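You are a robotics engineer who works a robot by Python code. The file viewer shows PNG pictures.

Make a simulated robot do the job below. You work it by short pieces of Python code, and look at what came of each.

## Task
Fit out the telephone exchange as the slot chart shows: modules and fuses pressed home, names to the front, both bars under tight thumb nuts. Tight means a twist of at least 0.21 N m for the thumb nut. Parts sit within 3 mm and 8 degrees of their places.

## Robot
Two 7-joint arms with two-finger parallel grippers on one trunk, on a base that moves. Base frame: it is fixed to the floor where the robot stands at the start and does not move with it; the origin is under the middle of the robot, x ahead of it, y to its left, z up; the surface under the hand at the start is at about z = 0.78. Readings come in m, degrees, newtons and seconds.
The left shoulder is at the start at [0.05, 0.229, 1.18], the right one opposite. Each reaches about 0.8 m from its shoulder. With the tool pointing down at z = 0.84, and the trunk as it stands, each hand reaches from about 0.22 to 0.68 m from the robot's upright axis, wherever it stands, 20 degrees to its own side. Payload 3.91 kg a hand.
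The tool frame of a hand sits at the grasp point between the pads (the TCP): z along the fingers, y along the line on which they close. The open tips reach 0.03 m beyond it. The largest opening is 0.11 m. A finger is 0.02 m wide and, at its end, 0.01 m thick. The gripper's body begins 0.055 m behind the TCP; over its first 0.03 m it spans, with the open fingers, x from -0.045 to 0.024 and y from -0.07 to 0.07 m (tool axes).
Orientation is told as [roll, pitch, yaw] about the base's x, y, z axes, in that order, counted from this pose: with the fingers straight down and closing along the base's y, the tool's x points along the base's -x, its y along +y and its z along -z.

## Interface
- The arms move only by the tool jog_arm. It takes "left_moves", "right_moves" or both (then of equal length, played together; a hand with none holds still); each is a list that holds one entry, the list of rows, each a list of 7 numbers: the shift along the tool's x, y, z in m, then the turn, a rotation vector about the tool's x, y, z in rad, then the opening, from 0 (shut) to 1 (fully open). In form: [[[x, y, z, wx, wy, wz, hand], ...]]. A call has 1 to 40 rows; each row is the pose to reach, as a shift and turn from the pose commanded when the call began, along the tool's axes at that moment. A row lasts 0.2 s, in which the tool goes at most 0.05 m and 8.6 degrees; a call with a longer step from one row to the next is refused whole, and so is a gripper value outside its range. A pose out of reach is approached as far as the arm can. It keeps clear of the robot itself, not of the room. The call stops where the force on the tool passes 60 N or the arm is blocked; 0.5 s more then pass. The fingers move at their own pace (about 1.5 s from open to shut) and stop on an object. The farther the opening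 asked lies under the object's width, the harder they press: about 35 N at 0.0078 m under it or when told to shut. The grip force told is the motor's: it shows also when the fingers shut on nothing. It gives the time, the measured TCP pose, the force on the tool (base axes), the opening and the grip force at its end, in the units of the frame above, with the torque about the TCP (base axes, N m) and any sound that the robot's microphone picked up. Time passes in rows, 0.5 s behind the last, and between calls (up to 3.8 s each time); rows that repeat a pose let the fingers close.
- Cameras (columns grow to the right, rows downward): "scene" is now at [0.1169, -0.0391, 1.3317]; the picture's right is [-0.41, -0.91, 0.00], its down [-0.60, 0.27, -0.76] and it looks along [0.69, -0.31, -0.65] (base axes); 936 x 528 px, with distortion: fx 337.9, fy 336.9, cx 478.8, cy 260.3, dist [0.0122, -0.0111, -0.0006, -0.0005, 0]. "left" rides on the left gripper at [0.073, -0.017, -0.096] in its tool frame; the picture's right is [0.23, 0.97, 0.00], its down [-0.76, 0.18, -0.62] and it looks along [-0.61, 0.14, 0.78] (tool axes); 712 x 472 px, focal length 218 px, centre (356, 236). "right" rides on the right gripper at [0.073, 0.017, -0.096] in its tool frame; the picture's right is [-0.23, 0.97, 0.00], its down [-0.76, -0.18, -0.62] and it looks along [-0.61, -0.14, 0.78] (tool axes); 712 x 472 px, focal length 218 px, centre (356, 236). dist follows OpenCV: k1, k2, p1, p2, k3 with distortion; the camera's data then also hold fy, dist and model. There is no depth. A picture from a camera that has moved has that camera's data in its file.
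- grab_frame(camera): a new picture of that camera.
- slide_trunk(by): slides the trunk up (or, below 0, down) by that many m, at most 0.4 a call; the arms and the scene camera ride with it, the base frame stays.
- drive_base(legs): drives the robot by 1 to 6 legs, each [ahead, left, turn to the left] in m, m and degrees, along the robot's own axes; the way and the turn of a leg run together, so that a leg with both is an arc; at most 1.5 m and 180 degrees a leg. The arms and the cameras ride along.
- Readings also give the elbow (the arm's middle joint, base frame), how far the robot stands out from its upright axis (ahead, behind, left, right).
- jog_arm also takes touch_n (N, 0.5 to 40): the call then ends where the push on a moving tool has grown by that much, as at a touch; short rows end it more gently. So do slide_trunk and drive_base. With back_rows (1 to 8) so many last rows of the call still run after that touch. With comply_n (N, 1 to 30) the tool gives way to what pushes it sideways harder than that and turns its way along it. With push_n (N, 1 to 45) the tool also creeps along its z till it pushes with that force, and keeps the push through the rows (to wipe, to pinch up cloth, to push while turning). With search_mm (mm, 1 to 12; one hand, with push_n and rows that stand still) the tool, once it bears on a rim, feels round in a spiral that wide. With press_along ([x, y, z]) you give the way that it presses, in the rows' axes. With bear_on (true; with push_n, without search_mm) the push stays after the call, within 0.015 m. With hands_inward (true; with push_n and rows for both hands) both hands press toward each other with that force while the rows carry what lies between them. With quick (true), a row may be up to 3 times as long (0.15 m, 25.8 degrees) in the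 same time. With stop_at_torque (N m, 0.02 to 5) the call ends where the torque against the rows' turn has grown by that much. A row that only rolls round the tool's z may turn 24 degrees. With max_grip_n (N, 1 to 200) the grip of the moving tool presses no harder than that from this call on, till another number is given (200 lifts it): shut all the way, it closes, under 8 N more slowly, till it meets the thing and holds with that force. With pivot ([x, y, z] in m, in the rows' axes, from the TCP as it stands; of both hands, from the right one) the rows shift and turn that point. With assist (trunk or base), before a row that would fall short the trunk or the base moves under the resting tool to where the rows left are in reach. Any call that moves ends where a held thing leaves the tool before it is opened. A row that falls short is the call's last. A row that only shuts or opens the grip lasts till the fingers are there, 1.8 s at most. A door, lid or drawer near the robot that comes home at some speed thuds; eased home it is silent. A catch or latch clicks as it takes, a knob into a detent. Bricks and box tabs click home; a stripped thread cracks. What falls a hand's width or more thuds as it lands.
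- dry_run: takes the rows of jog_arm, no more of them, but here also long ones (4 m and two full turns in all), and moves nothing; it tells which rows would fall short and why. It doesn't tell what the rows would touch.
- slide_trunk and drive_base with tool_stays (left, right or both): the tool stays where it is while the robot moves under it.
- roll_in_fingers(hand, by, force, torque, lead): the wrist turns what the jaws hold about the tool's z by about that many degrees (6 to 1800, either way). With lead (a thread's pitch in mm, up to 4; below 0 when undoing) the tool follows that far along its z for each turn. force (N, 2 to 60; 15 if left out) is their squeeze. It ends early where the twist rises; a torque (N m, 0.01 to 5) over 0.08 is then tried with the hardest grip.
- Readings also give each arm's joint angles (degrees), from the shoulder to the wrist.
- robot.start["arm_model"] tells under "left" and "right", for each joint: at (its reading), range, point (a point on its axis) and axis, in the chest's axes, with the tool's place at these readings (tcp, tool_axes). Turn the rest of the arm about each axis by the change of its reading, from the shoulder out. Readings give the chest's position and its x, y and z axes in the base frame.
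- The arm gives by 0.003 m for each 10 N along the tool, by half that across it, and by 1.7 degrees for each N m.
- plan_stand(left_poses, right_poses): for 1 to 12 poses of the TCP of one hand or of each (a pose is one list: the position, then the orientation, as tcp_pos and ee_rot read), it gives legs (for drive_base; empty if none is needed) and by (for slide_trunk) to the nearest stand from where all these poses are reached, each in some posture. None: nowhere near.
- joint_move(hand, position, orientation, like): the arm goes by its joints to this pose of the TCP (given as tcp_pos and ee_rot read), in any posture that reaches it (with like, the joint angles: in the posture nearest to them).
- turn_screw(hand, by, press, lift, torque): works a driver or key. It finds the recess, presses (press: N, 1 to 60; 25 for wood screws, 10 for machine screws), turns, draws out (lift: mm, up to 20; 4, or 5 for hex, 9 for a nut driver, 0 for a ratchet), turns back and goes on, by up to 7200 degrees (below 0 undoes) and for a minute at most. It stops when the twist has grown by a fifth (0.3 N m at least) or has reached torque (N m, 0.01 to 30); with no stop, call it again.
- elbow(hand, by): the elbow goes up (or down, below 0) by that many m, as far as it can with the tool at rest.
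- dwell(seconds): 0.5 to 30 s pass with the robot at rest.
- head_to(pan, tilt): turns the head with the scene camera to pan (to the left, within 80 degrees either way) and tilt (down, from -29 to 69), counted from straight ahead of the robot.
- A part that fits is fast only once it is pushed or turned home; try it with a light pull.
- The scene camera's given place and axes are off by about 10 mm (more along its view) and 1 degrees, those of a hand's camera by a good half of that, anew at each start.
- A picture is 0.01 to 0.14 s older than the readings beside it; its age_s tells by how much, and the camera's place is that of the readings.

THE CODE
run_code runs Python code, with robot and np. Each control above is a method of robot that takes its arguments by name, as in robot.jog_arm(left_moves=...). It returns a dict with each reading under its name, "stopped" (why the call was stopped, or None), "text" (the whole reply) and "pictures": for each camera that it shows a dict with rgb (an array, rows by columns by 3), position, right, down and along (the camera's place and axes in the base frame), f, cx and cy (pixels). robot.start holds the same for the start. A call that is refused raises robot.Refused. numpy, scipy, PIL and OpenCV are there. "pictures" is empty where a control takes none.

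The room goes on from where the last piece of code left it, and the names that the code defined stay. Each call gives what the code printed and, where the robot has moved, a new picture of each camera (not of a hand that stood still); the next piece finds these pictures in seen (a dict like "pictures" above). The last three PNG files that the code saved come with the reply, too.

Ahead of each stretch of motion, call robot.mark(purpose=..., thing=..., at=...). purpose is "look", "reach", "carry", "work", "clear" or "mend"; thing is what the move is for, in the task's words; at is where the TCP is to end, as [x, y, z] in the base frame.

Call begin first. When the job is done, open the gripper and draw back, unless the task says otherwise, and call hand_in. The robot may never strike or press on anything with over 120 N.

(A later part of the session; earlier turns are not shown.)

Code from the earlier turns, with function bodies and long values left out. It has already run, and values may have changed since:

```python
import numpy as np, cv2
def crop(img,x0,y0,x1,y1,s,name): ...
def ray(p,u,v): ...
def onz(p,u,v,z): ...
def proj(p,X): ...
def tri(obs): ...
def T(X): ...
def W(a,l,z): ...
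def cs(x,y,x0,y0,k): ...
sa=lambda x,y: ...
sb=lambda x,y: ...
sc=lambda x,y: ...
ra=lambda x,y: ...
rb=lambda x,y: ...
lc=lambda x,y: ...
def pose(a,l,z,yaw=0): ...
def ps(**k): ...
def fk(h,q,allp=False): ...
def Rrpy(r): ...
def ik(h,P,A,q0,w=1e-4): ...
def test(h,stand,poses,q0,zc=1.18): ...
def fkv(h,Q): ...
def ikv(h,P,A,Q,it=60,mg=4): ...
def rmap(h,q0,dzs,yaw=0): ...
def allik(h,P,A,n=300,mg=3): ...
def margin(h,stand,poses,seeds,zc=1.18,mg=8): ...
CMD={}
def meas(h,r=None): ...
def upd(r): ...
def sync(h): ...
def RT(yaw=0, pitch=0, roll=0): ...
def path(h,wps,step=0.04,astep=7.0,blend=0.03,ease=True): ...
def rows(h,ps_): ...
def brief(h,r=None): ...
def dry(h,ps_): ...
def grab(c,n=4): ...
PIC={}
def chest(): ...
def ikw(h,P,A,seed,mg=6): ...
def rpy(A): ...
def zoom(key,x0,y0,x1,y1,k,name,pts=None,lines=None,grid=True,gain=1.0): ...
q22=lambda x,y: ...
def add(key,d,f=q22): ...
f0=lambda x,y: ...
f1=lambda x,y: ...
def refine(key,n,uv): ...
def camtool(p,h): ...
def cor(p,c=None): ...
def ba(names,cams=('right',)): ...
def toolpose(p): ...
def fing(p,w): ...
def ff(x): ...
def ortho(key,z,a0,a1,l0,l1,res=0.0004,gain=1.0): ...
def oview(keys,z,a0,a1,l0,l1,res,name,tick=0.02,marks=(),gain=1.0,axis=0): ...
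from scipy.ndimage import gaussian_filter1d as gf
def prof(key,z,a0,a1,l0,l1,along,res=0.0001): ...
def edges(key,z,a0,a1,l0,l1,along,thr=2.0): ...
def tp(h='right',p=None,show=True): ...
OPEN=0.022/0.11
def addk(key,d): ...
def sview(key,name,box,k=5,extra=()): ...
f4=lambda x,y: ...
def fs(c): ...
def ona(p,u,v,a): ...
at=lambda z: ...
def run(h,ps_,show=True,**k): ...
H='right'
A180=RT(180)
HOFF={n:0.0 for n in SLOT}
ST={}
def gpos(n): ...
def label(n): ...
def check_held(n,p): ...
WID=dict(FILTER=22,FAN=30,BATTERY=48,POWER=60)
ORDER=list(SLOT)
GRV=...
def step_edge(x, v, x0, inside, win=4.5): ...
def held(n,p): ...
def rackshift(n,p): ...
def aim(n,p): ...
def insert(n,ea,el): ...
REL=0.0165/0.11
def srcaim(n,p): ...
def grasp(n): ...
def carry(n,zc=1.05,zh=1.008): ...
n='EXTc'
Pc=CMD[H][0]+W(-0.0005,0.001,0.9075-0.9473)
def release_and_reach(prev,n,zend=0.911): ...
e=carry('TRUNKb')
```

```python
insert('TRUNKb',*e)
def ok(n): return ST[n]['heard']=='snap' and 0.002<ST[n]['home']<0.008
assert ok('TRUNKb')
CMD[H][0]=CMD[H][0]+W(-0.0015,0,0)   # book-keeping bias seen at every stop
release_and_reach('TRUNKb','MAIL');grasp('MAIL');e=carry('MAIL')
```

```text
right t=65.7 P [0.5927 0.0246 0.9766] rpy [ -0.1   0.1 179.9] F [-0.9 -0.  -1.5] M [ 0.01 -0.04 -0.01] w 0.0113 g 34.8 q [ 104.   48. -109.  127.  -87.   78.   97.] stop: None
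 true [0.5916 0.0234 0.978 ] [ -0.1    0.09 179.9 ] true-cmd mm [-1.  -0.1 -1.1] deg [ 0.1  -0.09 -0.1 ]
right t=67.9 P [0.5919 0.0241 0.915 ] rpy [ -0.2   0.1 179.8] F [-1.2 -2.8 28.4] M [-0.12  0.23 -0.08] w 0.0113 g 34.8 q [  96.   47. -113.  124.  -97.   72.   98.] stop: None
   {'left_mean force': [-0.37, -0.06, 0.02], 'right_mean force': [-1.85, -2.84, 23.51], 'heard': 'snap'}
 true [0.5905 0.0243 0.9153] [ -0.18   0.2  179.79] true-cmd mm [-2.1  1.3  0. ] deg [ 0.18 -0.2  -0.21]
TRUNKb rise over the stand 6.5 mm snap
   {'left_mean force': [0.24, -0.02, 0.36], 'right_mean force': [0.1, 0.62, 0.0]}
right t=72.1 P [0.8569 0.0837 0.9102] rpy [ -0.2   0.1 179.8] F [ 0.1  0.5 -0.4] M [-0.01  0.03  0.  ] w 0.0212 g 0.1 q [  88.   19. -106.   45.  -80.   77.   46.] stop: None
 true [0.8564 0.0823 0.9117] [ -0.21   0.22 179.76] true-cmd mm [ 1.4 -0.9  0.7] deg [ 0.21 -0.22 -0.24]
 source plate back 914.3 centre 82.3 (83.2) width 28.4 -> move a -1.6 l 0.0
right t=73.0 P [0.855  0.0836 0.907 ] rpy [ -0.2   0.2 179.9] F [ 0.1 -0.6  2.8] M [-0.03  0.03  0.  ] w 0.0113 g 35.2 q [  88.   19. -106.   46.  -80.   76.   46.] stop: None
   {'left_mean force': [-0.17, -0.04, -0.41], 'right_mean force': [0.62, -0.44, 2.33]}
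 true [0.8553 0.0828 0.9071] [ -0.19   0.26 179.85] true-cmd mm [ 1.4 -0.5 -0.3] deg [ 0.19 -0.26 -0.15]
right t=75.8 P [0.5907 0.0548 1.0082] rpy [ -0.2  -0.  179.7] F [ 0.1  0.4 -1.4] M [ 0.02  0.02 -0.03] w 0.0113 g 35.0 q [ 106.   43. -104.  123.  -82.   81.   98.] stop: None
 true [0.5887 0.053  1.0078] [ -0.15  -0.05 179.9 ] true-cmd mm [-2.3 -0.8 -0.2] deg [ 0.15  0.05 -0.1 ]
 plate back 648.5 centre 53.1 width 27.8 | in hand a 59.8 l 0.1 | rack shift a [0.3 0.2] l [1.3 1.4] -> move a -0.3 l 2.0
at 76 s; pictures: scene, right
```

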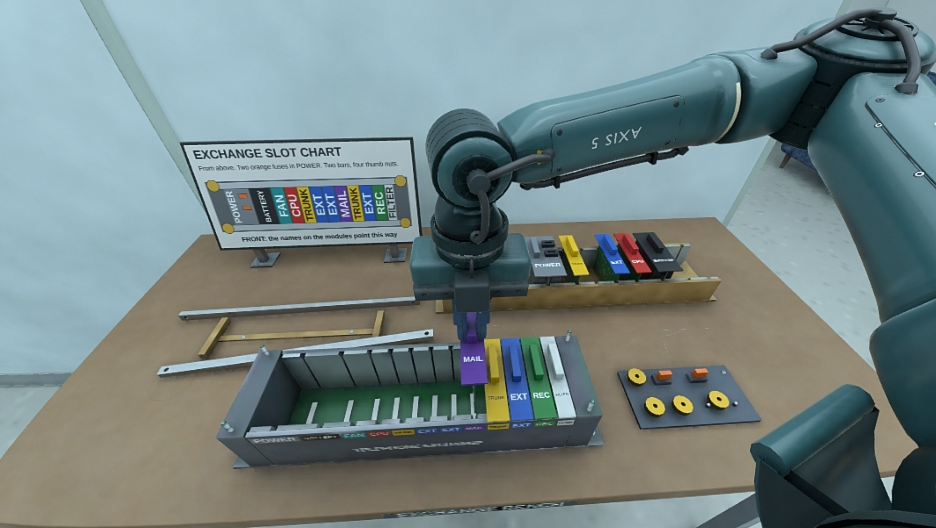

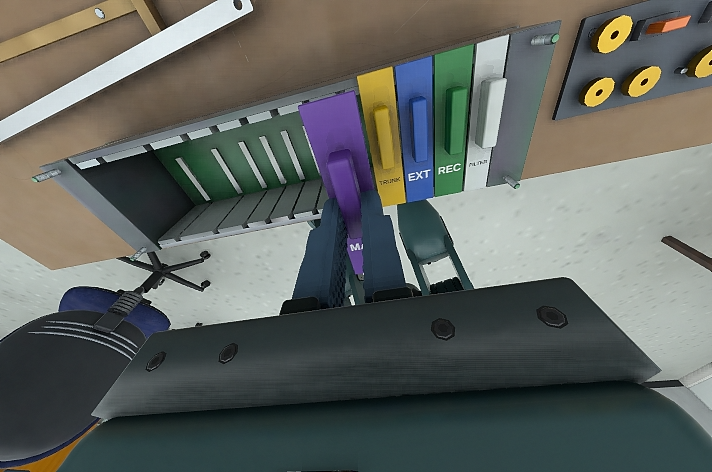

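```python
insert('MAIL',*e);assert ok('MAIL')
release_and_reach('MAIL','EXTb');grasp('EXTb');e=carry('EXTb');insert('EXTb',*e);assert ok('EXTb')
```

```text
right t=77.6 P [0.5914 0.0558 0.9764] rpy [  0.3   0.  179.6] F [ 0.8 -2.5  0.8] M [-0.24  0.01 -0.07] w 0.0113 g 34.7 q [ 103.   41. -107.  122.  -86.   78.  100.] stop: None
 true [0.5886 0.0547 0.9763] [  0.45  -0.05 179.79] true-cmd mm [-2.1 -1.1 -0.9] deg [-0.45  0.05 -0.21]
right t=79.8 P [0.5919 0.0552 0.9131] rpy [  0.2   0.1 179.6] F [ -1.2 -10.4  30.1] M [-0.37  0.19 -0.04] w 0.0113 g 35.2 q [  95.   40. -112.  120.  -96.   73.  101.] stop: None
   {'left_mean force': [0.02, -0.04, 0.13], 'right_mean force': [-4.78, -8.8, 20.12], 'heard': 'snap'}
 true [0.5907 0.0547 0.9142] [  0.17   0.15 179.81] true-cmd mm [ 0.  -0.6  0. ] deg [-0.17 -0.15 -0.19]
MAIL rise over the stand 7.0 mm snap
   {'left_mean force': [-0.44, -0.3, -0.21], 'right_mean force': [0.11, -0.5, -0.06]}
right t=84.6 P [ 0.8557 -0.2381  0.9103] rpy [ -0.1   0.2 179.8] F [ 0.5 -0.3 -1. ] M [-0.02 -0.02  0.02] w 0.0217 g 0.0 q [  92.   60. -110.   63.  -80.   74.   21.] stop: None
 true [ 0.8547 -0.2392  0.9107] [  0.02   0.26 179.8 ] true-cmd mm [-0.3  0.1 -0.3] deg [-0.02 -0.26 -0.2 ]
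 source plate back 913.1 centre -240.7 (-239.3) width 27.8 -> move a -1.1 l -1.5
right t=85.4 P [ 0.8551 -0.2391  0.9098] rpy [ -0.1   0.3 179.8] F [ 1.2 -0.7  2.4] M [-0.03  0.01  0.01] w 0.0113 g 34.8 q [  92.   60. -110.   63.  -80.   74.   21.] stop: None
   {'left_mean force': [-0.1, -0.23, 0.11], 'right_mean force': [0.44, -0.36, 1.99]}
 true [ 0.8538 -0.238   0.9097] [  0.02   0.32 179.8 ] true-cmd mm [-0.4  2.6  1.4] deg [-0.02 -0.32 -0.2 ]
right t=89.0 P [0.5914 0.0872 1.0058] rpy [ -0.1  -0.1 179.8] F [-0.1  0.1 -1.5] M [ 0.01  0.   -0.02] w 0.0113 g 34.9 q [ 106.   36. -105.  119.  -81.   79.  100.] stop: None
 true [0.589  0.0857 1.0065] [ -0.12  -0.12 179.78] true-cmd mm [-2.   1.8 -1.5] deg [ 0.12  0.12 -0.22]
 plate back 649.0 centre 85.4 width 27.4 | in hand a 60.0 l -0.3 | rack shift a [1.4 1.4] l [1.4 1.6] -> move a 0.4 l -0.1
right t=90.6 P [0.5935 0.0843 0.9765] rpy [ -0.1  -0.1 179.8] F [-0.2  0.2 -1.5] M [-0.01  0.02  0.02] w 0.0113 g 34.8 q [ 103.   36. -107.  118.  -85.   76.  101.] stop: None
 true [0.5904 0.0842 0.9764] [  0.07  -0.08 179.78] true-cmd mm [-1.   0.5 -2.1] deg [-0.07  0.08 -0.22]
right t=92.8 P [0.5925 0.085  0.9152] rpy [ -0.1   0.1 179.8] F [-1.7 -6.8 29. ] M [-0.23  0.18 -0.06] w 0.0113 g 34.8 q [  96.   34. -112.  116.  -94.   72.  102.] stop: None
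   {'left_mean force': [-0.24, 0.06, 0.12], 'right_mean force': [-2.85, -5.09, 25.27], 'heard': 'snap'}
 true [0.5911 0.0848 0.9151] [  0.01   0.07 179.75] true-cmd mm [-0.2  1.6  0. ] deg [-0.01 -0.07 -0.25]
EXTb rise over the stand 5.4 mm snap
at 93 s; pictures: scene, right
```

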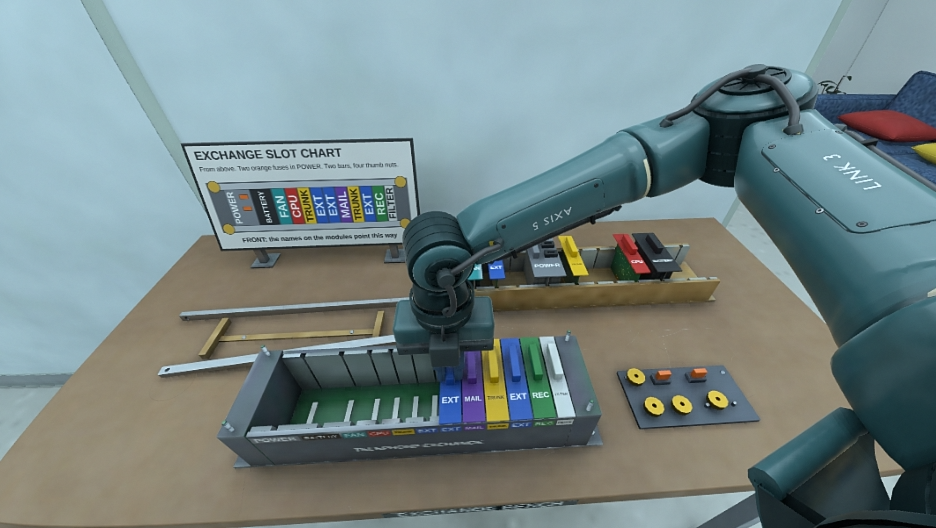

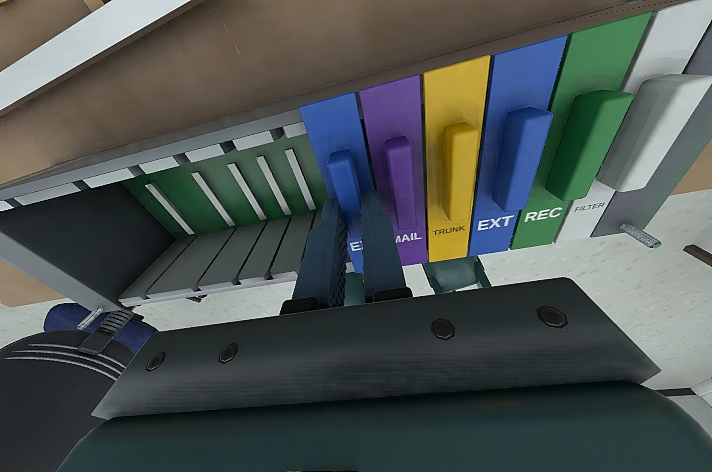

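```python
def grasp(n):
    p=grab(H,2);PIC['g'+n]=p;ea,el,z=srcaim(n,p);ez=0.9085-z
    assert max(abs(ea),abs(el),abs(ez))<0.006
    Pc=CMD[H][0]+W(0.7*ea,0.85*el,0.6*ez)
    robot.mark(purpose='reach',thing=label(n),at=list(map(float,gpos(n))))
    r=run(H,[(Pc,A180,OPEN*0.8),(Pc,A180,0.0),(Pc,A180,0.0)]);Pt_,At_=tp()
    assert 0.009<r['right_width']<0.013
    ST[n]=dict(g=T(Pt_),A=At_)
def ok(n): return ST[n]['heard']=='snap' and 0.002<ST[n]['home']<0.0085
for prev,n in(('EXTb','EXTa'),('EXTa','TRUNKa')):
    release_and_reach(prev,n);grasp(n);e=carry(n);insert(n,e[0],e[1]-0.0004);assert ok(n)
```

```text
{'left_mean force': [-0.09, -0.15, -0.14], 'right_mean force': [0.03, 0.14, -0.07]}
right t=97.6 P [ 0.8547 -0.0015  0.91  ] rpy [ -0.2   0.  179.8] F [0.4 0.6 0. ] M [ 0.02 -0.    0.03] w 0.0219 g 0.0 q [  90.   33. -107.   59.  -81.   75.   45.] stop: None
 true [ 0.8537 -0.0006  0.9105] [ -0.02   0.01 179.76] true-cmd mm [-1.3  2.4 -0.5] deg [ 0.02 -0.01 -0.24]
 source plate back 913.1 centre -2.9 (-3.0) width 28.0 -> move a -0.1 l -2.3
right t=98.4 P [ 0.8547 -0.0021  0.9098] rpy [ -0.2   0.  179.8] F [ 0.2 -0.   1.6] M [ 0.    0.   -0.02] w 0.0112 g 34.7 q [  90.   34. -107.   60.  -81.   75.   45.] stop: None
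   {'left_mean force': [-0.26, -0.25, 0.31], 'right_mean force': [0.87, -0.48, 2.19]}
 true [ 0.8536 -0.0021  0.9102] [ -0.11   0.01 179.7 ] true-cmd mm [-1.3  2.8  0.4] deg [ 0.11 -0.01 -0.3 ]
right t=101.4 P [0.5921 0.115  1.0062] rpy [ -0.2   0.  179.8] F [ 0.6  0.2 -1.8] M [-0.02 -0.02  0.01] w 0.0112 g 34.9 q [ 106.   31. -104.  114.  -80.   79.  101.] stop: None
 true [0.5893 0.1153 1.0069] [ -0.13  -0.04 179.63] true-cmd mm [-1.7  1.4 -1.1] deg [ 0.13  0.04 -0.37]
 plate back 649.7 centre 114.8 width 27.2 | in hand a 60.4 l -0.5 | rack shift a [1.2 1.2] l [1.8 2. ] -> move a -0.5 l 0.9
right t=103.0 P [0.5906 0.1154 0.9769] rpy [ -0.1  -0.  179.8] F [-0.5 -0.5 -1. ] M [-0.03 -0.01 -0.02] w 0.0112 g 34.5 q [ 103.   30. -106.  114.  -84.   76.  102.] stop: None
 true [0.5906 0.1137 0.9778] [ -0.04   0.02 179.82] true-cmd mm [ 0.1 -0.7 -0.3] deg [ 0.04 -0.02 -0.18]
right t=105.3 P [0.592  0.1138 0.916 ] rpy [ -0.2   0.1 179.7] F [-1.6 -7.2 30.8] M [-0.26  0.17 -0.02] w 0.0112 g 35.5 q [  96.   29. -111.  112.  -92.   72.  103.] stop: None
   {'left_mean force': [0.19, 0.0, 0.06], 'right_mean force': [-3.04, -4.61, 26.01], 'heard': 'snap'}
 true [0.5905 0.1143 0.9164] [ -0.18   0.14 179.66] true-cmd mm [0.1 0.5 0. ] deg [ 0.18 -0.15 -0.34]
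EXTa rise over the stand 6.2 mm snap
   {'left_mean force': [-0.09, -0.28, -0.54], 'right_mean force': [-0.26, 0.37, 0.02]}
right t=110.2 P [ 0.8564 -0.1607  0.9088] rpy [  0.    0.  179.8] F [ 1.4  0.5 -0.3] M [0.02 0.02 0.01] w 0.0213 g 0.0 q [  92.   53. -110.   65.  -81.   74.   31.] stop: None
 true [ 0.8551 -0.1615  0.9104] [  0.05   0.   179.78] true-cmd mm [ 0.1 -0.3 -0.6] deg [-0.05 -0.   -0.22]
 source plate back 913.0 centre -161.7 (-161.2) width 28.3 -> move a -1.6 l -0.2
right t=111.0 P [ 0.8548 -0.1608  0.9089] rpy [  0.    0.  179.8] F [ 0.7 -1.1 -0.6] M [-0.01  0.02  0.01] w 0.0115 g 35.3 q [  92.   54. -110.   66.  -81.   74.   31.] stop: None
   {'left_mean force': [0.03, 0.51, -0.53], 'right_mean force': [0.64, -0.07, 0.47]}
 true [ 0.8538 -0.1612  0.9093] [  0.07  -0.04 179.79] true-cmd mm [-0.1  0.2 -0.5] deg [-0.07  0.04 -0.21]
right t=114.7 P [0.5914 0.1455 1.0082] rpy [  0.    0.  179.8] F [ 0.4  0.3 -1. ] M [ 0.   -0.01  0.  ] w 0.0115 g 35.3 q [ 106.   25. -104.  109.  -78.   78.  101.] stop: None
 true [0.5897 0.1453 1.0072] [  0.03  -0.03 179.74] true-cmd mm [-1.3  1.4 -0.8] deg [-0.03  0.03 -0.26]
 plate back 649.1 centre 144.8 width 27.4 | in hand a 59.4 l -0.5 | rack shift a [0.9 0.9] l [1.7 1.9] -> move a -0.2 l 0.8
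right t=116.3 P [0.5911 0.1445 0.9773] rpy [  0.    0.  179.8] F [ 0.3  0.2 -1. ] M [ 0.02 -0.02  0.05] w 0.0115 g 35.0 q [ 103.   24. -107.  109.  -82.   76.  102.] stop: None
 true [0.5899 0.144  0.9775] [  0.06   0.07 179.77] true-cmd mm [-0.9 -0.3 -0.3] deg [-0.06 -0.07 -0.23]
right t=118.5 P [0.5928 0.1436 0.9154] rpy [ -0.2   0.2 179.7] F [-1.3 -3.8 30. ] M [-0.16  0.11 -0.04] w 0.0115 g 34.6 q [  96.   23. -111.  107.  -90.   70.  103.] stop: None
   {'left_mean force': [-0.21, -0.07, 0.15], 'right_mean force': [-1.59, -2.8, 24.71], 'heard': 'snap'}
 true [0.5899 0.1448 0.9164] [ -0.12   0.22 179.74] true-cmd mm [-0.9  1.   0. ] deg [ 0.12 -0.22 -0.26]
TRUNKa rise over the stand 7.0 mm snap
at 119 s; pictures: scene, right
```

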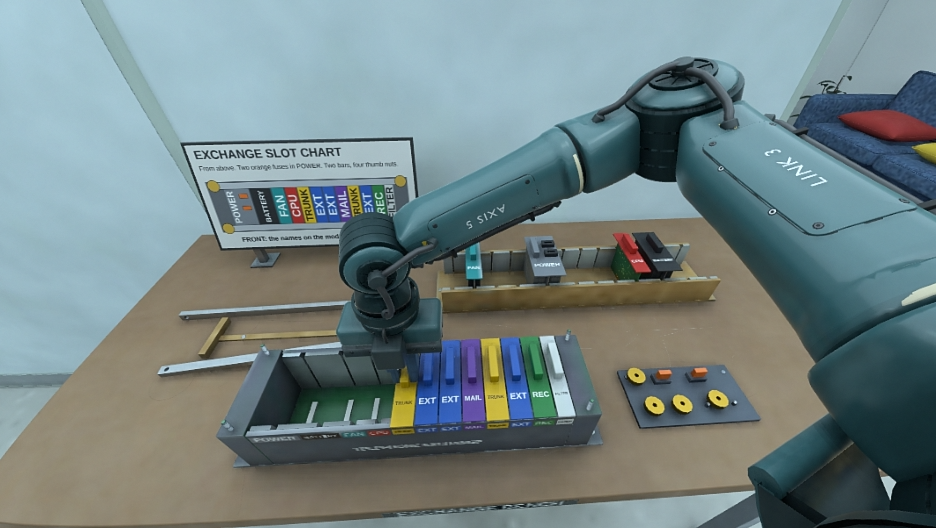

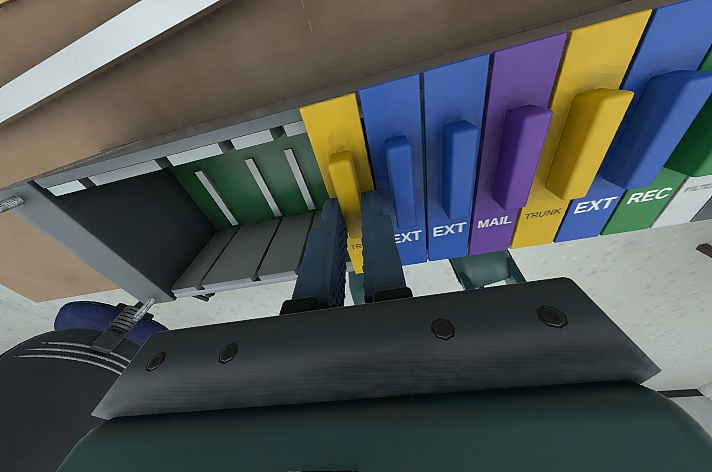

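```python
k='hTRUNKa'
for z in(0.8762,0.878):
    print(z,'grooves',edges(k,z,0.638,0.642,0.17,0.38,'l',4)[0])
for z in(0.880,0.882):
    print(z,'left',edges(k,z,0.60,0.625,0.30,0.39,'l',1.5))
    print(z,'plates',edges(k,z,0.63,0.645,-0.12,0.13,'l',3)[0])
oview([k],0.881,0.51,0.665,-0.12,0.39,0.00035,'a.png')
zoom(k,0,0,712,300,2.2,'b.png')
```

```text
0.8762 grooves [378.  366.7 363.3 357.9 354.7 338.8 333.1 331.4 309.7 308.1 300.2 298.7 251.8 243.8 242.4 210.5 202.8 179.4 171.2]
0.878 grooves [378.1 376.  364.8 356.1 352.8 337.1 331.4 329.7 308.2 306.6 298.8 297.3 250.8 242.9 241.4 209.9 202.2 178.9 170.8]
0.88 left (array([335.2]), array([9.3]))
0.88 plates [ 128.6  100.9   98.8   70.9   68.7   40.7   38.8   11.9   10.6    8.7  -19.5  -21.3  -49.3  -51.8  -72.5  -73.8  -75.1 -108.2 -113.  -114.5 -116.5]
0.882 left (array([333.3]), array([9.4]))
0.882 plates [ 128.6  101.2   99.1   71.5   69.2   41.6   39.6   13.    11.7    9.8  -18.1  -19.9  -47.6  -50.1  -70.6  -71.9  -73.2 -106.  -110.8 -112.3 -114.4]
at 119 s; pictures: a.png, b.png
```

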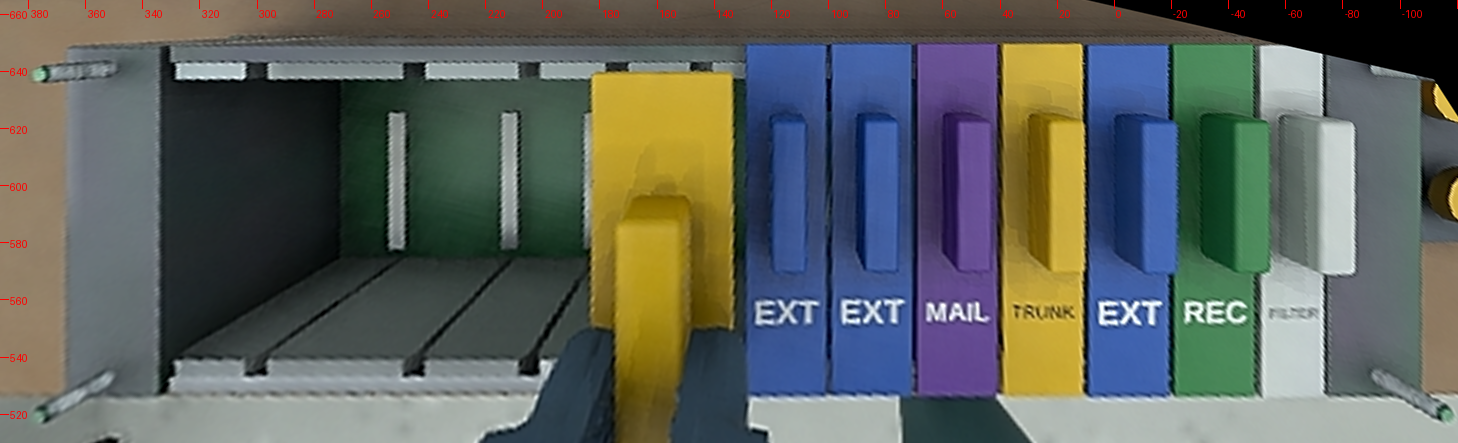

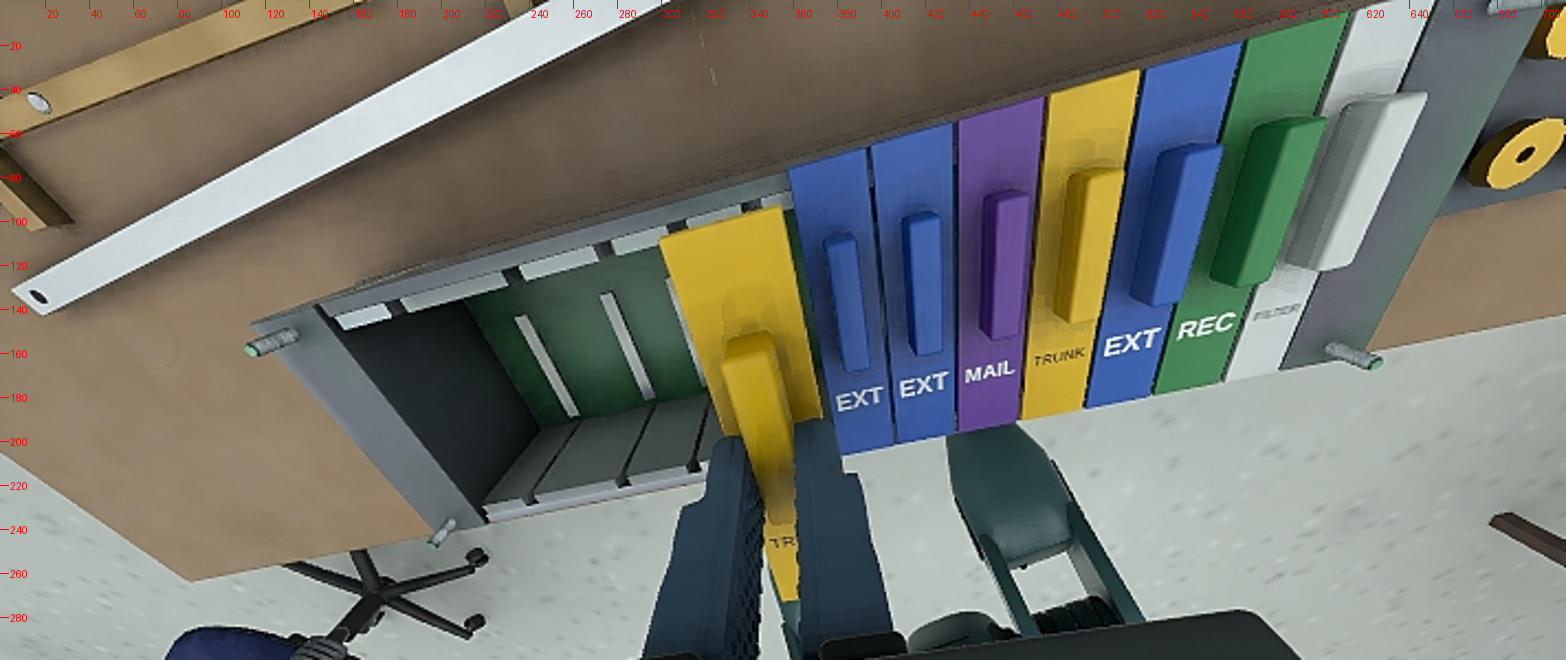

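```python
def rackshift(n,p):
    i=ORDER.index(n);l0=GRV[n];w=WID.get(n,28)/2;pv=ORDER[i-1];dl=[];da=[]
    e0=GRV[pv]+WID.get(pv,28)/2
    x,v=prof(p,0.8805,0.6435,0.6465,e0/1000-0.008,e0/1000+0.008,'l');e,_=step_edge(x,v,e0+1,-1,4);nb=e-e0-0.15
    x,v=prof(p,0.8805,0.638,0.658,GRV[pv]/1000-0.008,GRV[pv]/1000+0.004,'a');e,_=step_edge(x,v,648.5,-1,4);nba=e-648.1
    for q in [GRV[k] for k in ORDER[i+1:] if GRV[k]-l0>w*1.9+12][:1]:
        x,v=prof(p,0.8768,0.6375,0.6405,q/1000-0.010,q/1000+0.010,'l');g=gf(v.mean(1),4,order=1);x=x*1000
        k=80;sc=-g[:-k]+g[k:];j=np.argmax(sc);dl.append((x[j]+x[j+k])/2-q-0.003*(q-l0))
        x,v=prof(p,0.8768,0.632,0.654,q/1000-0.018,q/1000-0.008,'a');g=np.linalg.norm(gf(v,4,axis=0,order=1),axis=1);x=x*1000
        sh=np.arange(-3.5,3.5,0.1);sc=[sum(np.sqrt(np.interp(e+s_,x[::-1],g[::-1])) for e in(647.9,641.8,636.2)) for s_ in sh];da.append(sh[np.argmax(sc)])
    return np.array(da+[nba]),np.array(dl+[nb])
def aim(n,p):
    b,c,w,t=held(n,p);da,dl=rackshift(n,p)
    ea=648.0+da[0]-b;el=GRV[n]+dl.mean()-c
    print(' plate back %.1f centre %.1f width %.1f | in hand a %.1f l %.1f | rack shift a'%(b,c,w,b-t[0]*1000,c-t[1]*1000),np.round(da,1),'l',np.round(dl,1),'-> move a %.1f l %.1f'%(ea,el))
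    assert np.ptp(da)<1.5 and np.ptp(dl)<1.5 and abs(w-WID.get(n,28))<1.5
    return ea/1000,el/1000
for n in('MAIL','EXTb','EXTa','TRUNKa'):aim(n,PIC['h'+n])
for prev,n in(('TRUNKa','CPU'),('CPU','FAN')):
    release_and_reach(prev,n);grasp(n);e=carry(n);insert(n,*e);assert ok(n)
```

```text
plate back 648.5 centre 53.1 width 27.8 | in hand a 59.8 l 0.1 | rack shift a [0.3 1.2] l [0.9 0.2] -> move a -0.2 l 1.3
 plate back 649.0 centre 85.4 width 27.4 | in hand a 60.0 l -0.3 | rack shift a [1.4 1.9] l [0.9 0. ] -> move a 0.4 l -1.1
 plate back 649.7 centre 114.8 width 27.2 | in hand a 60.4 l -0.5 | rack shift a [1.2 1.6] l [1.4 0.7] -> move a -0.5 l 0.1
 plate back 649.1 centre 144.8 width 27.4 | in hand a 59.4 l -0.5 | rack shift a [1.  1.2] l [1.3 0.6] -> move a -0.1 l -0.0
   {'left_mean force': [0.07, -0.22, 0.08], 'right_mean force': [0.09, 0.19, 0.01]}
right t=124.0 P [ 0.8569 -0.2827  0.9088] rpy [ -0.1  -0.3 179.9] F [-0.1 -0.4 -0.4] M [ 0.   -0.03  0.  ] w 0.0216 g 0.1 q [  91.   62. -110.   58.  -79.   74.   14.] stop: None
 true [ 0.8557 -0.2829  0.9094] [  0.02  -0.23 179.9 ] true-cmd mm [ 0.7 -1.5 -1.6] deg [-0.02  0.23 -0.1 ]
 source plate back 912.4 centre -282.0 (-281.4) width 28.2 -> move a -2.8 l 0.9
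right t=124.9 P [ 0.8558 -0.2803  0.9086] rpy [ -0.1  -0.2 179.8] F [1.3 1.  1.5] M [ 0.01 -0.02  0.02] w 0.0113 g 34.7 q [  92.   62. -110.   58.  -79.   74.   14.] stop: None
   {'left_mean force': [0.07, 0.06, 0.5], 'right_mean force': [0.02, -0.22, 1.81]}
 true [ 0.8532 -0.2811  0.9086] [ -0.07  -0.01 179.97] true-cmd mm [ 0.1 -0.5 -1.8] deg [ 0.07  0.01 -0.03]
right t=128.9 P [0.5926 0.1749 1.0061] rpy [ -0.1   0.  180. ] F [-0.3  0.6 -1.6] M [ 0.03 -0.02  0.05] w 0.0113 g 34.4 q [ 106.   19. -105.  103.  -77.   77.  101.] stop: None
 true [0.5909 0.1747 1.005 ] [  0.02  -0.07 179.97] true-cmd mm [-0.1  0.8 -3. ] deg [-0.02  0.07 -0.03]
 plate back 649.8 centre 174.5 width 27.5 | in hand a 58.9 l -0.1 | rack shift a [2.  1.8] l [1.2 1.2] -> move a 0.2 l 0.6
right t=130.4 P [0.5925 0.1738 0.9765] rpy [ -0.1   0.2 180. ] F [ 0.5  0.6 -1.4] M [ 0.1  -0.16 -0.03] w 0.0113 g 34.9 q [ 104.   19. -107.  104.  -80.   75.  102.] stop: None
 true [0.5916 0.174  0.977 ] [  -0.03    0.27 -179.97] true-cmd mm [ 0.3 -0.5 -3. ] deg [ 0.03 -0.27  0.03]
right t=132.6 P [0.5924 0.1744 0.9148] rpy [ -0.1   0.2 179.7] F [ 1.8 -4.9 29. ] M [-0.17  0.13 -0.08] w 0.0113 g 34.9 q [  97.   17. -112.  102.  -87.   69.  103.] stop: None
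   {'left_mean force': [-0.13, -0.26, -0.09], 'right_mean force': [0.62, -3.41, 24.1], 'heard': 'snap'}
 true [0.5922 0.1732 0.9152] [ -0.16   0.31 179.71] true-cmd mm [ 1.  -0.8  0. ] deg [ 0.16 -0.31 -0.29]
CPU rise over the stand 6.5 mm snap
   {'left_mean force': [0.1, -0.21, -0.42], 'right_mean force': [0.73, 0.27, -0.13]}
right t=137.2 P [0.8566 0.0397 0.9087] rpy [  -0.1    0.  -179.9] F [0.3 0.7 0.1] M [-0.    0.01 -0.02] w 0.0223 g 0.1 q [  90.   27. -107.   54.  -80.   76.   46.] stop: None
 true [0.8552 0.0403 0.9078] [  -0.1    -0.01 -179.98] true-cmd mm [ 0.2  0.1 -3.2] deg [0.1  0.01 0.02]
 source plate back 914.5 centre 40.0 (40.2) width 29.5 -> move a -0.2 l -0.3
right t=138.4 P [0.8566 0.0398 0.9086] rpy [  -0.1    0.  -179.9] F [-0.6 -0.2 -0.1] M [-0.    0.04 -0.02] w 0.0113 g 35.3 q [  89.   27. -107.   54.  -80.   76.   46.] stop: None
   {'left_mean force': [-0.21, -0.18, -0.2], 'right_mean force': [-0.15, -0.28, 0.36]}
 true [0.8552 0.0403 0.9078] [  -0.09   -0.02 -180.  ] true-cmd mm [ 0.3  0.4 -3.6] deg [0.09 0.02 0.  ]
right t=141.4 P [0.5919 0.2031 1.0057] rpy [  -0.1    0.  -179.9] F [-0.1  0.8 -0.8] M [-0.02 -0.01  0.01] w 0.0113 g 35.1 q [ 107.   14. -105.   97.  -75.   77.  100.] stop: None
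 true [0.5913 0.2032 1.0062] [   0.05    0.09 -179.92] true-cmd mm [ 0.3 -1.7 -1.8] deg [-0.05 -0.09  0.08]
 plate back 650.7 centre 203.3 width 29.4 | in hand a 59.4 l 0.1 | rack shift a [2.5 1.7] l [-0.4 -0.8] -> move a -0.2 l 0.9
right t=143.1 P [0.5913 0.2041 0.9754] rpy [   0.     0.1 -179.9] F [-0.2  0.2 -0.8] M [-0.01  0.02  0.03] w 0.0113 g 35.2 q [ 104.   13. -107.   97.  -78.   74.  101.] stop: None
 true [0.5898 0.2049 0.9769] [  0.03   0.2  179.99] true-cmd mm [-1.  -1.  -1.9] deg [-0.03 -0.2  -0.01]
right t=145.3 P [0.5927 0.2066 0.9114] rpy [ -0.1   0.4 179.9] F [ 2.1 -6.3 28.5] M [-0.24  0.11  0.03] w 0.0114 g 34.6 q [  97.   11. -112.   95.  -85.   69.  102.] stop: None
   {'left_mean force': [0.11, -0.21, -0.08], 'right_mean force': [-2.49, -6.3, 29.21], 'heard': 'snap'}
 true [0.5908 0.2058 0.9109] [ -0.03   0.44 179.91] true-cmd mm [0.  0.5 0. ] deg [ 0.03 -0.44 -0.09]
FAN rise over the stand 3.1 mm snap
at 145 s; pictures: scene, right
```

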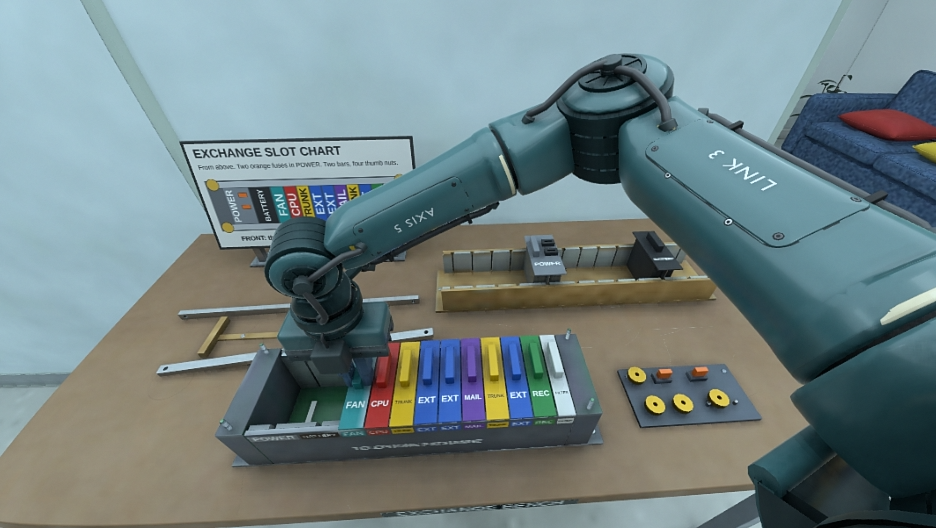

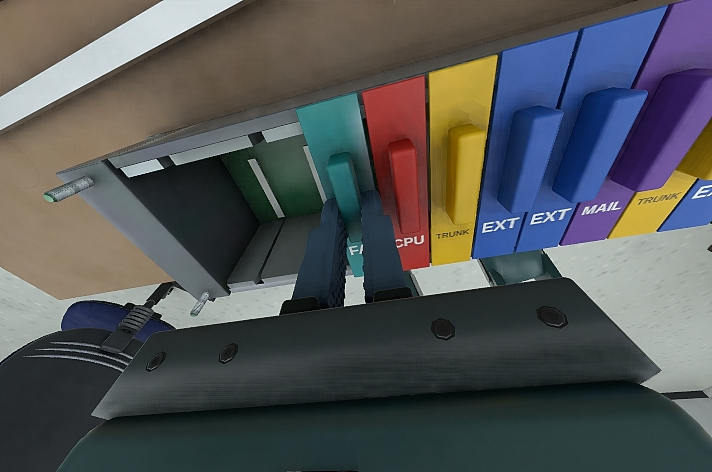

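```python
PIC['pFAN']=grab(H,3)
for n in('FAN','CPU','TRUNKa','EXTa','EXTb'):
    l_=GRV[n]/1000+(0.0 if n!='CPU' else -0.009)
    print(n,edges('pFAN',0.88,0.51,0.535,l_-0.003,l_+0.003,'a',2),edges('pFAN',0.88,0.64,0.66,l_-0.003,l_+0.003,'a',3)[0])
oview(['pFAN'],0.88,0.51,0.665,0.06,0.26,0.0002,'a.png')
PIC['sF']=grab('scene',4);zoom('sF',300,380,480,450,8,'b.png')
print(held('FAN',PIC['pFAN']),held('FAN',PIC['hFAN']))
```

```text
FAN (array([], dtype=float64), array([], dtype=float64)) [650.2]
CPU (array([528. , 526.3, 524.6]), array([ 3.1, 16.8,  3.3])) [650.3]
TRUNKa (array([526.5]), array([8.7])) [650.4]
EXTa (array([527.3]), array([5.4])) [651.]
EXTb (array([527.5]), array([5.1])) [655.5 651.4]
(np.float64(650.1143240427216), np.float64(206.17245126520544), np.float64(29.69999999999672), array([0.5908, 0.2058, 0.9109])) (np.float64(650.7194217039612), np.float64(203.32530448535692), np.float64(29.399999999996766), array([0.5913, 0.2032, 1.0062]))
at 145 s; pictures: a.png, b.png
```

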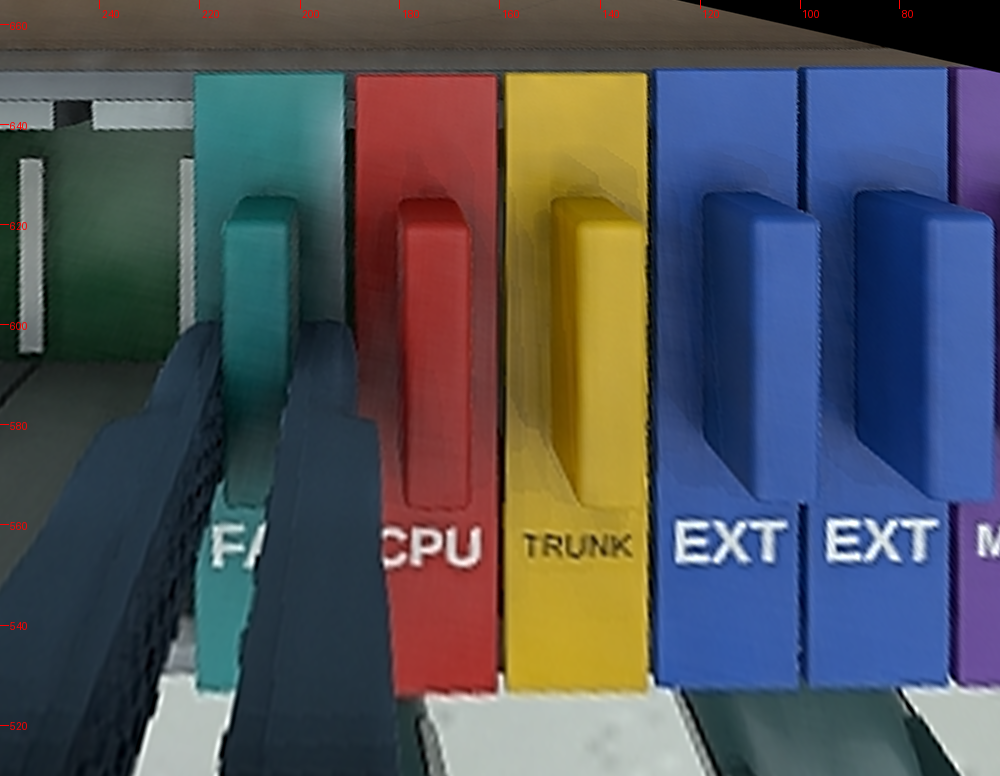

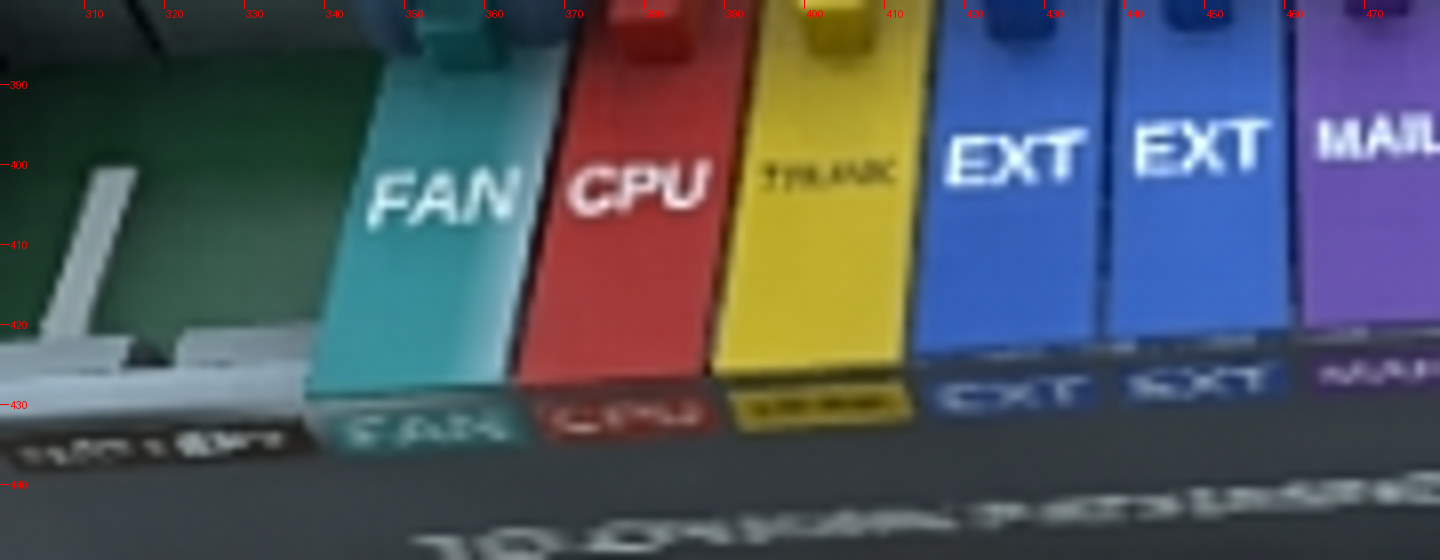

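```python
CMD[H][0][2]-=0.001
release_and_reach('FAN','BATTERY',zend=0.913);grasp('BATTERY');e=carry('BATTERY')
zoom('hBATTERY',120,40,520,310,3.5,'a.png')
```

```text
{'left_mean force': [0.05, 0.04, 0.07], 'right_mean force': [-0.1, -0.13, -0.39]}
right t=151.3 P [ 0.8572 -0.3333  0.9116] rpy [  0.   0. 180.] F [0.1 0.3 0.9] M [-0.03 -0.02  0.02] w 0.0211 g 0.1 q [  92.   64. -112.   51.  -76.   75.    5.] stop: None
 true [ 0.8557 -0.3356  0.9113] [   0.16    0.07 -179.82] true-cmd mm [ 0.7 -2.2 -1.7] deg [-0.16 -0.07  0.18]
 source plate back 912.3 centre -334.6 (-333.4) width 47.9 -> move a -2.9 l 0.9
right t=152.2 P [ 0.8563 -0.3333  0.9102] rpy [  0.1   0.1 180. ] F [ 3.5 -0.5  1. ] M [-0.08  0.02  0.01] w 0.0117 g 35.4 q [  92.   64. -112.   52.  -77.   75.    6.] stop: None
   {'left_mean force': [0.13, 0.38, 0.05], 'right_mean force': [2.2, -1.5, 0.95]}
 true [ 0.8533 -0.3318  0.9105] [   0.16    0.14 -179.98] true-cmd mm [ 0.3  0.8 -0.9] deg [-0.16 -0.14  0.02]
right t=157.0 P [0.5906 0.2475 1.0054] rpy [  0.   0. 180.] F [-0.3  0.3 -7.3] M [0.01 0.01 0.  ] w 0.0117 g 35.3 q [ 107.    5. -106.   88.  -72.   76.   98.] stop: None
 true [0.5891 0.2465 1.005 ] [   0.13    0.06 -179.77] true-cmd mm [-1.9  0.6 -3. ] deg [-0.13 -0.06  0.23]
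 plate back 648.1 centre 246.7 width 45.8 | in hand a 59.0 l 0.2 | rack shift a [2.5] l [-0.6] -> move a 2.4 l -1.4
Traceback (most recent call last):
  File "code47", line 2, in <module>
    release_and_reach('FAN','BATTERY',zend=0.913);grasp('BATTERY');e=carry('BATTERY')
                                                                     ~~~~~^^^^^^^^^^^
  File "code38", line 15, in carry
    p=grab(H,2);PIC['h'+n]=p;return aim(n,p)
                                    ~~~^^^^^
  File "code45", line 16, in aim
    assert np.ptp(da)<1.5 and np.ptp(dl)<1.5 and abs(w-WID.get(n,28))<1.5
           ^^^^^^^^^^^^^^^^^^^^^^^^^^^^^^^^^^^^^^^^^^^^^^^^^^^^^^^^^^^^^^
AssertionError
at 157 s; pictures: scene, right
```

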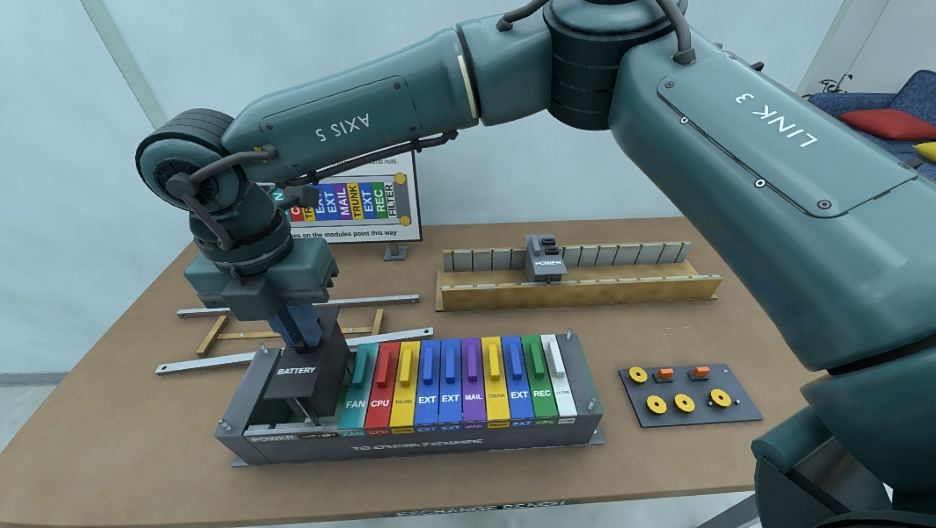

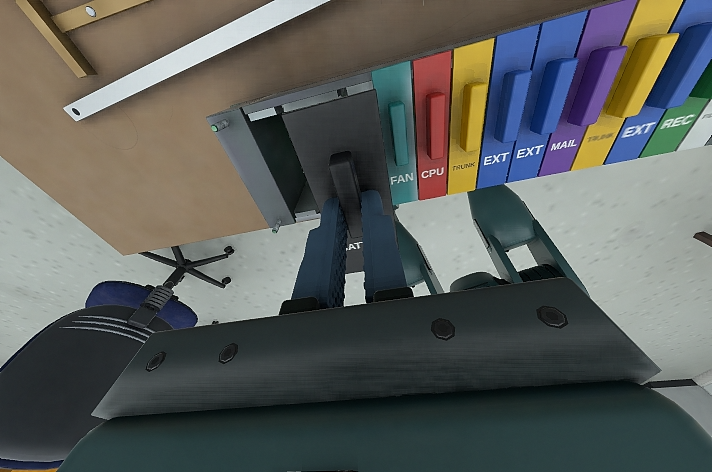

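```python
k='hBATTERY';p=PIC[k];t=T(tp(p=p)[0])
for dz in(0.031,0.034,0.037):
    z=t[2]-dz
    print(dz,edges(k,z,t[0]+0.047,t[0]+0.054,t[1]-0.035,t[1]+0.035,'l',1.5),edges(k,z,t[0]+0.045,t[0]+0.075,t[1]-0.006,t[1]+0.006,'a',2),edges(k,z,t[0]-0.08,t[0]-0.05,t[1]-0.003,t[1]+0.003,'a',3))
print(edges(k,0.8768,0.642,0.6445,0.22,0.32,'l',2),edges(k,0.8768,0.640,0.642,0.22,0.32,'l',2))
print(edges(k,0.8768,0.632,0.66,0.255,0.29,'a',2))
zoom(k,190,50,450,290,5,'a.png',gain=1.7)
```

```text
true [0.5891 0.2465 1.005 ] [   0.13    0.06 -179.77] true-cmd mm [-1.9  0.6 -3. ] deg [-0.13 -0.06  0.23]
0.031 (array([269.5, 223.1, 219. , 217.8]), array([9. , 2.5, 2. , 4.3])) (array([654.5, 651.2, 648.2]), array([ 3.2,  2.6, 11.5])) (array([], dtype=float64), array([], dtype=float64))
0.034 (array([270.5, 222.9, 218.7, 217.5, 212.1]), array([9.1, 2.9, 2. , 3.8, 1.6])) (array([654.4, 650.9, 647.9]), array([ 3.2,  2.3, 11.3])) (array([], dtype=float64), array([], dtype=float64))
0.037 (array([271.5, 222.7, 218.4, 217.2]), array([9.4, 3.3, 1.9, 3.2])) (array([654.3, 650.7, 647.6]), array([ 3.1,  2.1, 11.3])) (array([], dtype=float64), array([], dtype=float64))
(array([316.7, 311.9, 306.9, 305.6, 298.6, 249.6, 246.3, 243.5, 241.5, 240.1, 223.3, 220.5]), array([ 2. ,  2.1,  2.9, 22.3, 14.2, 13.8,  3.2,  3.3, 14.1,  2.2,  2.2,  3. ])) (array([307. , 305.6, 304.2, 297.9, 296.4, 249.5, 248.1, 246.3, 245. , 241.5, 240.1]), array([ 3.8, 24.9,  3.1, 16.3,  3.6, 13.2,  3. ,  3.2,  2.1, 13.5,  2.2]))
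(array([652.7, 650.3, 644.1, 638.5, 637.1]), array([ 2.5,  4.4,  4.7, 13.5,  5.9]))
at 157 s; pictures: a.png
```

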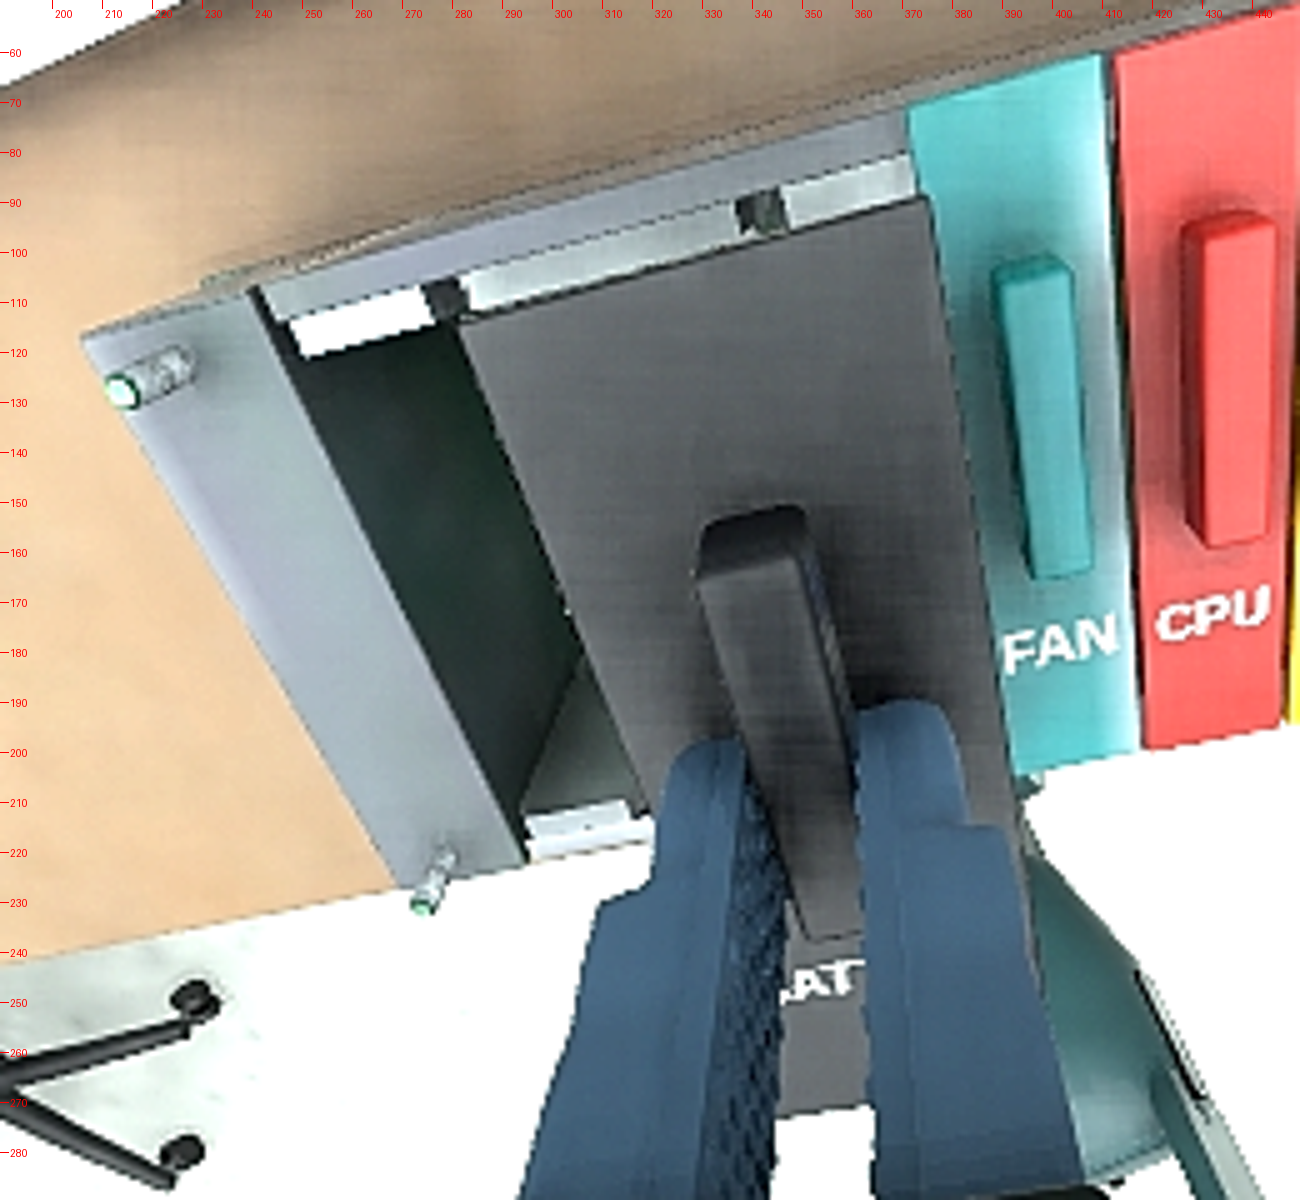

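```python
insert('BATTERY',0.0024,-0.0012)
PIC['pBAT']=grab(H,3)
oview(['pBAT'],0.88,0.51,0.665,0.13,0.38,0.0002,'a.png')
```

```text
right t=158.6 P [0.5939 0.2461 0.9782] rpy [  0.   0. 180.] F [-0.5 -0.2 -8. ] M [-0.01 -0.04 -0.04] w 0.0117 g 35.6 q [ 105.    5. -108.   88.  -74.   74.   98.] stop: None
 true [0.5923 0.2457 0.9798] [   0.02    0.02 -179.85] true-cmd mm [-1.1  1.  -0.2] deg [-0.02 -0.02  0.15]
right t=160.7 P [0.5939 0.2471 0.9161] rpy [ -0.2   0.4 179.8] F [ 0.5 -2.7 22.3] M [-0.22  0.05 -0.06] w 0.0117 g 34.6 q [  98.    4. -113.   86.  -80.   68.   99.] stop: None
   {'left_mean force': [-0.03, -0.21, -0.1], 'right_mean force': [-1.31, -3.49, 23.79], 'heard': 'snap'}
 true [0.5931 0.2465 0.9153] [ -0.18   0.39 179.81] true-cmd mm [-0.3  2.3  0. ] deg [ 0.18 -0.39 -0.19]
BATTERY rise over the stand 4.8 mm snap
at 161 s; pictures: scene, right, a.png
```

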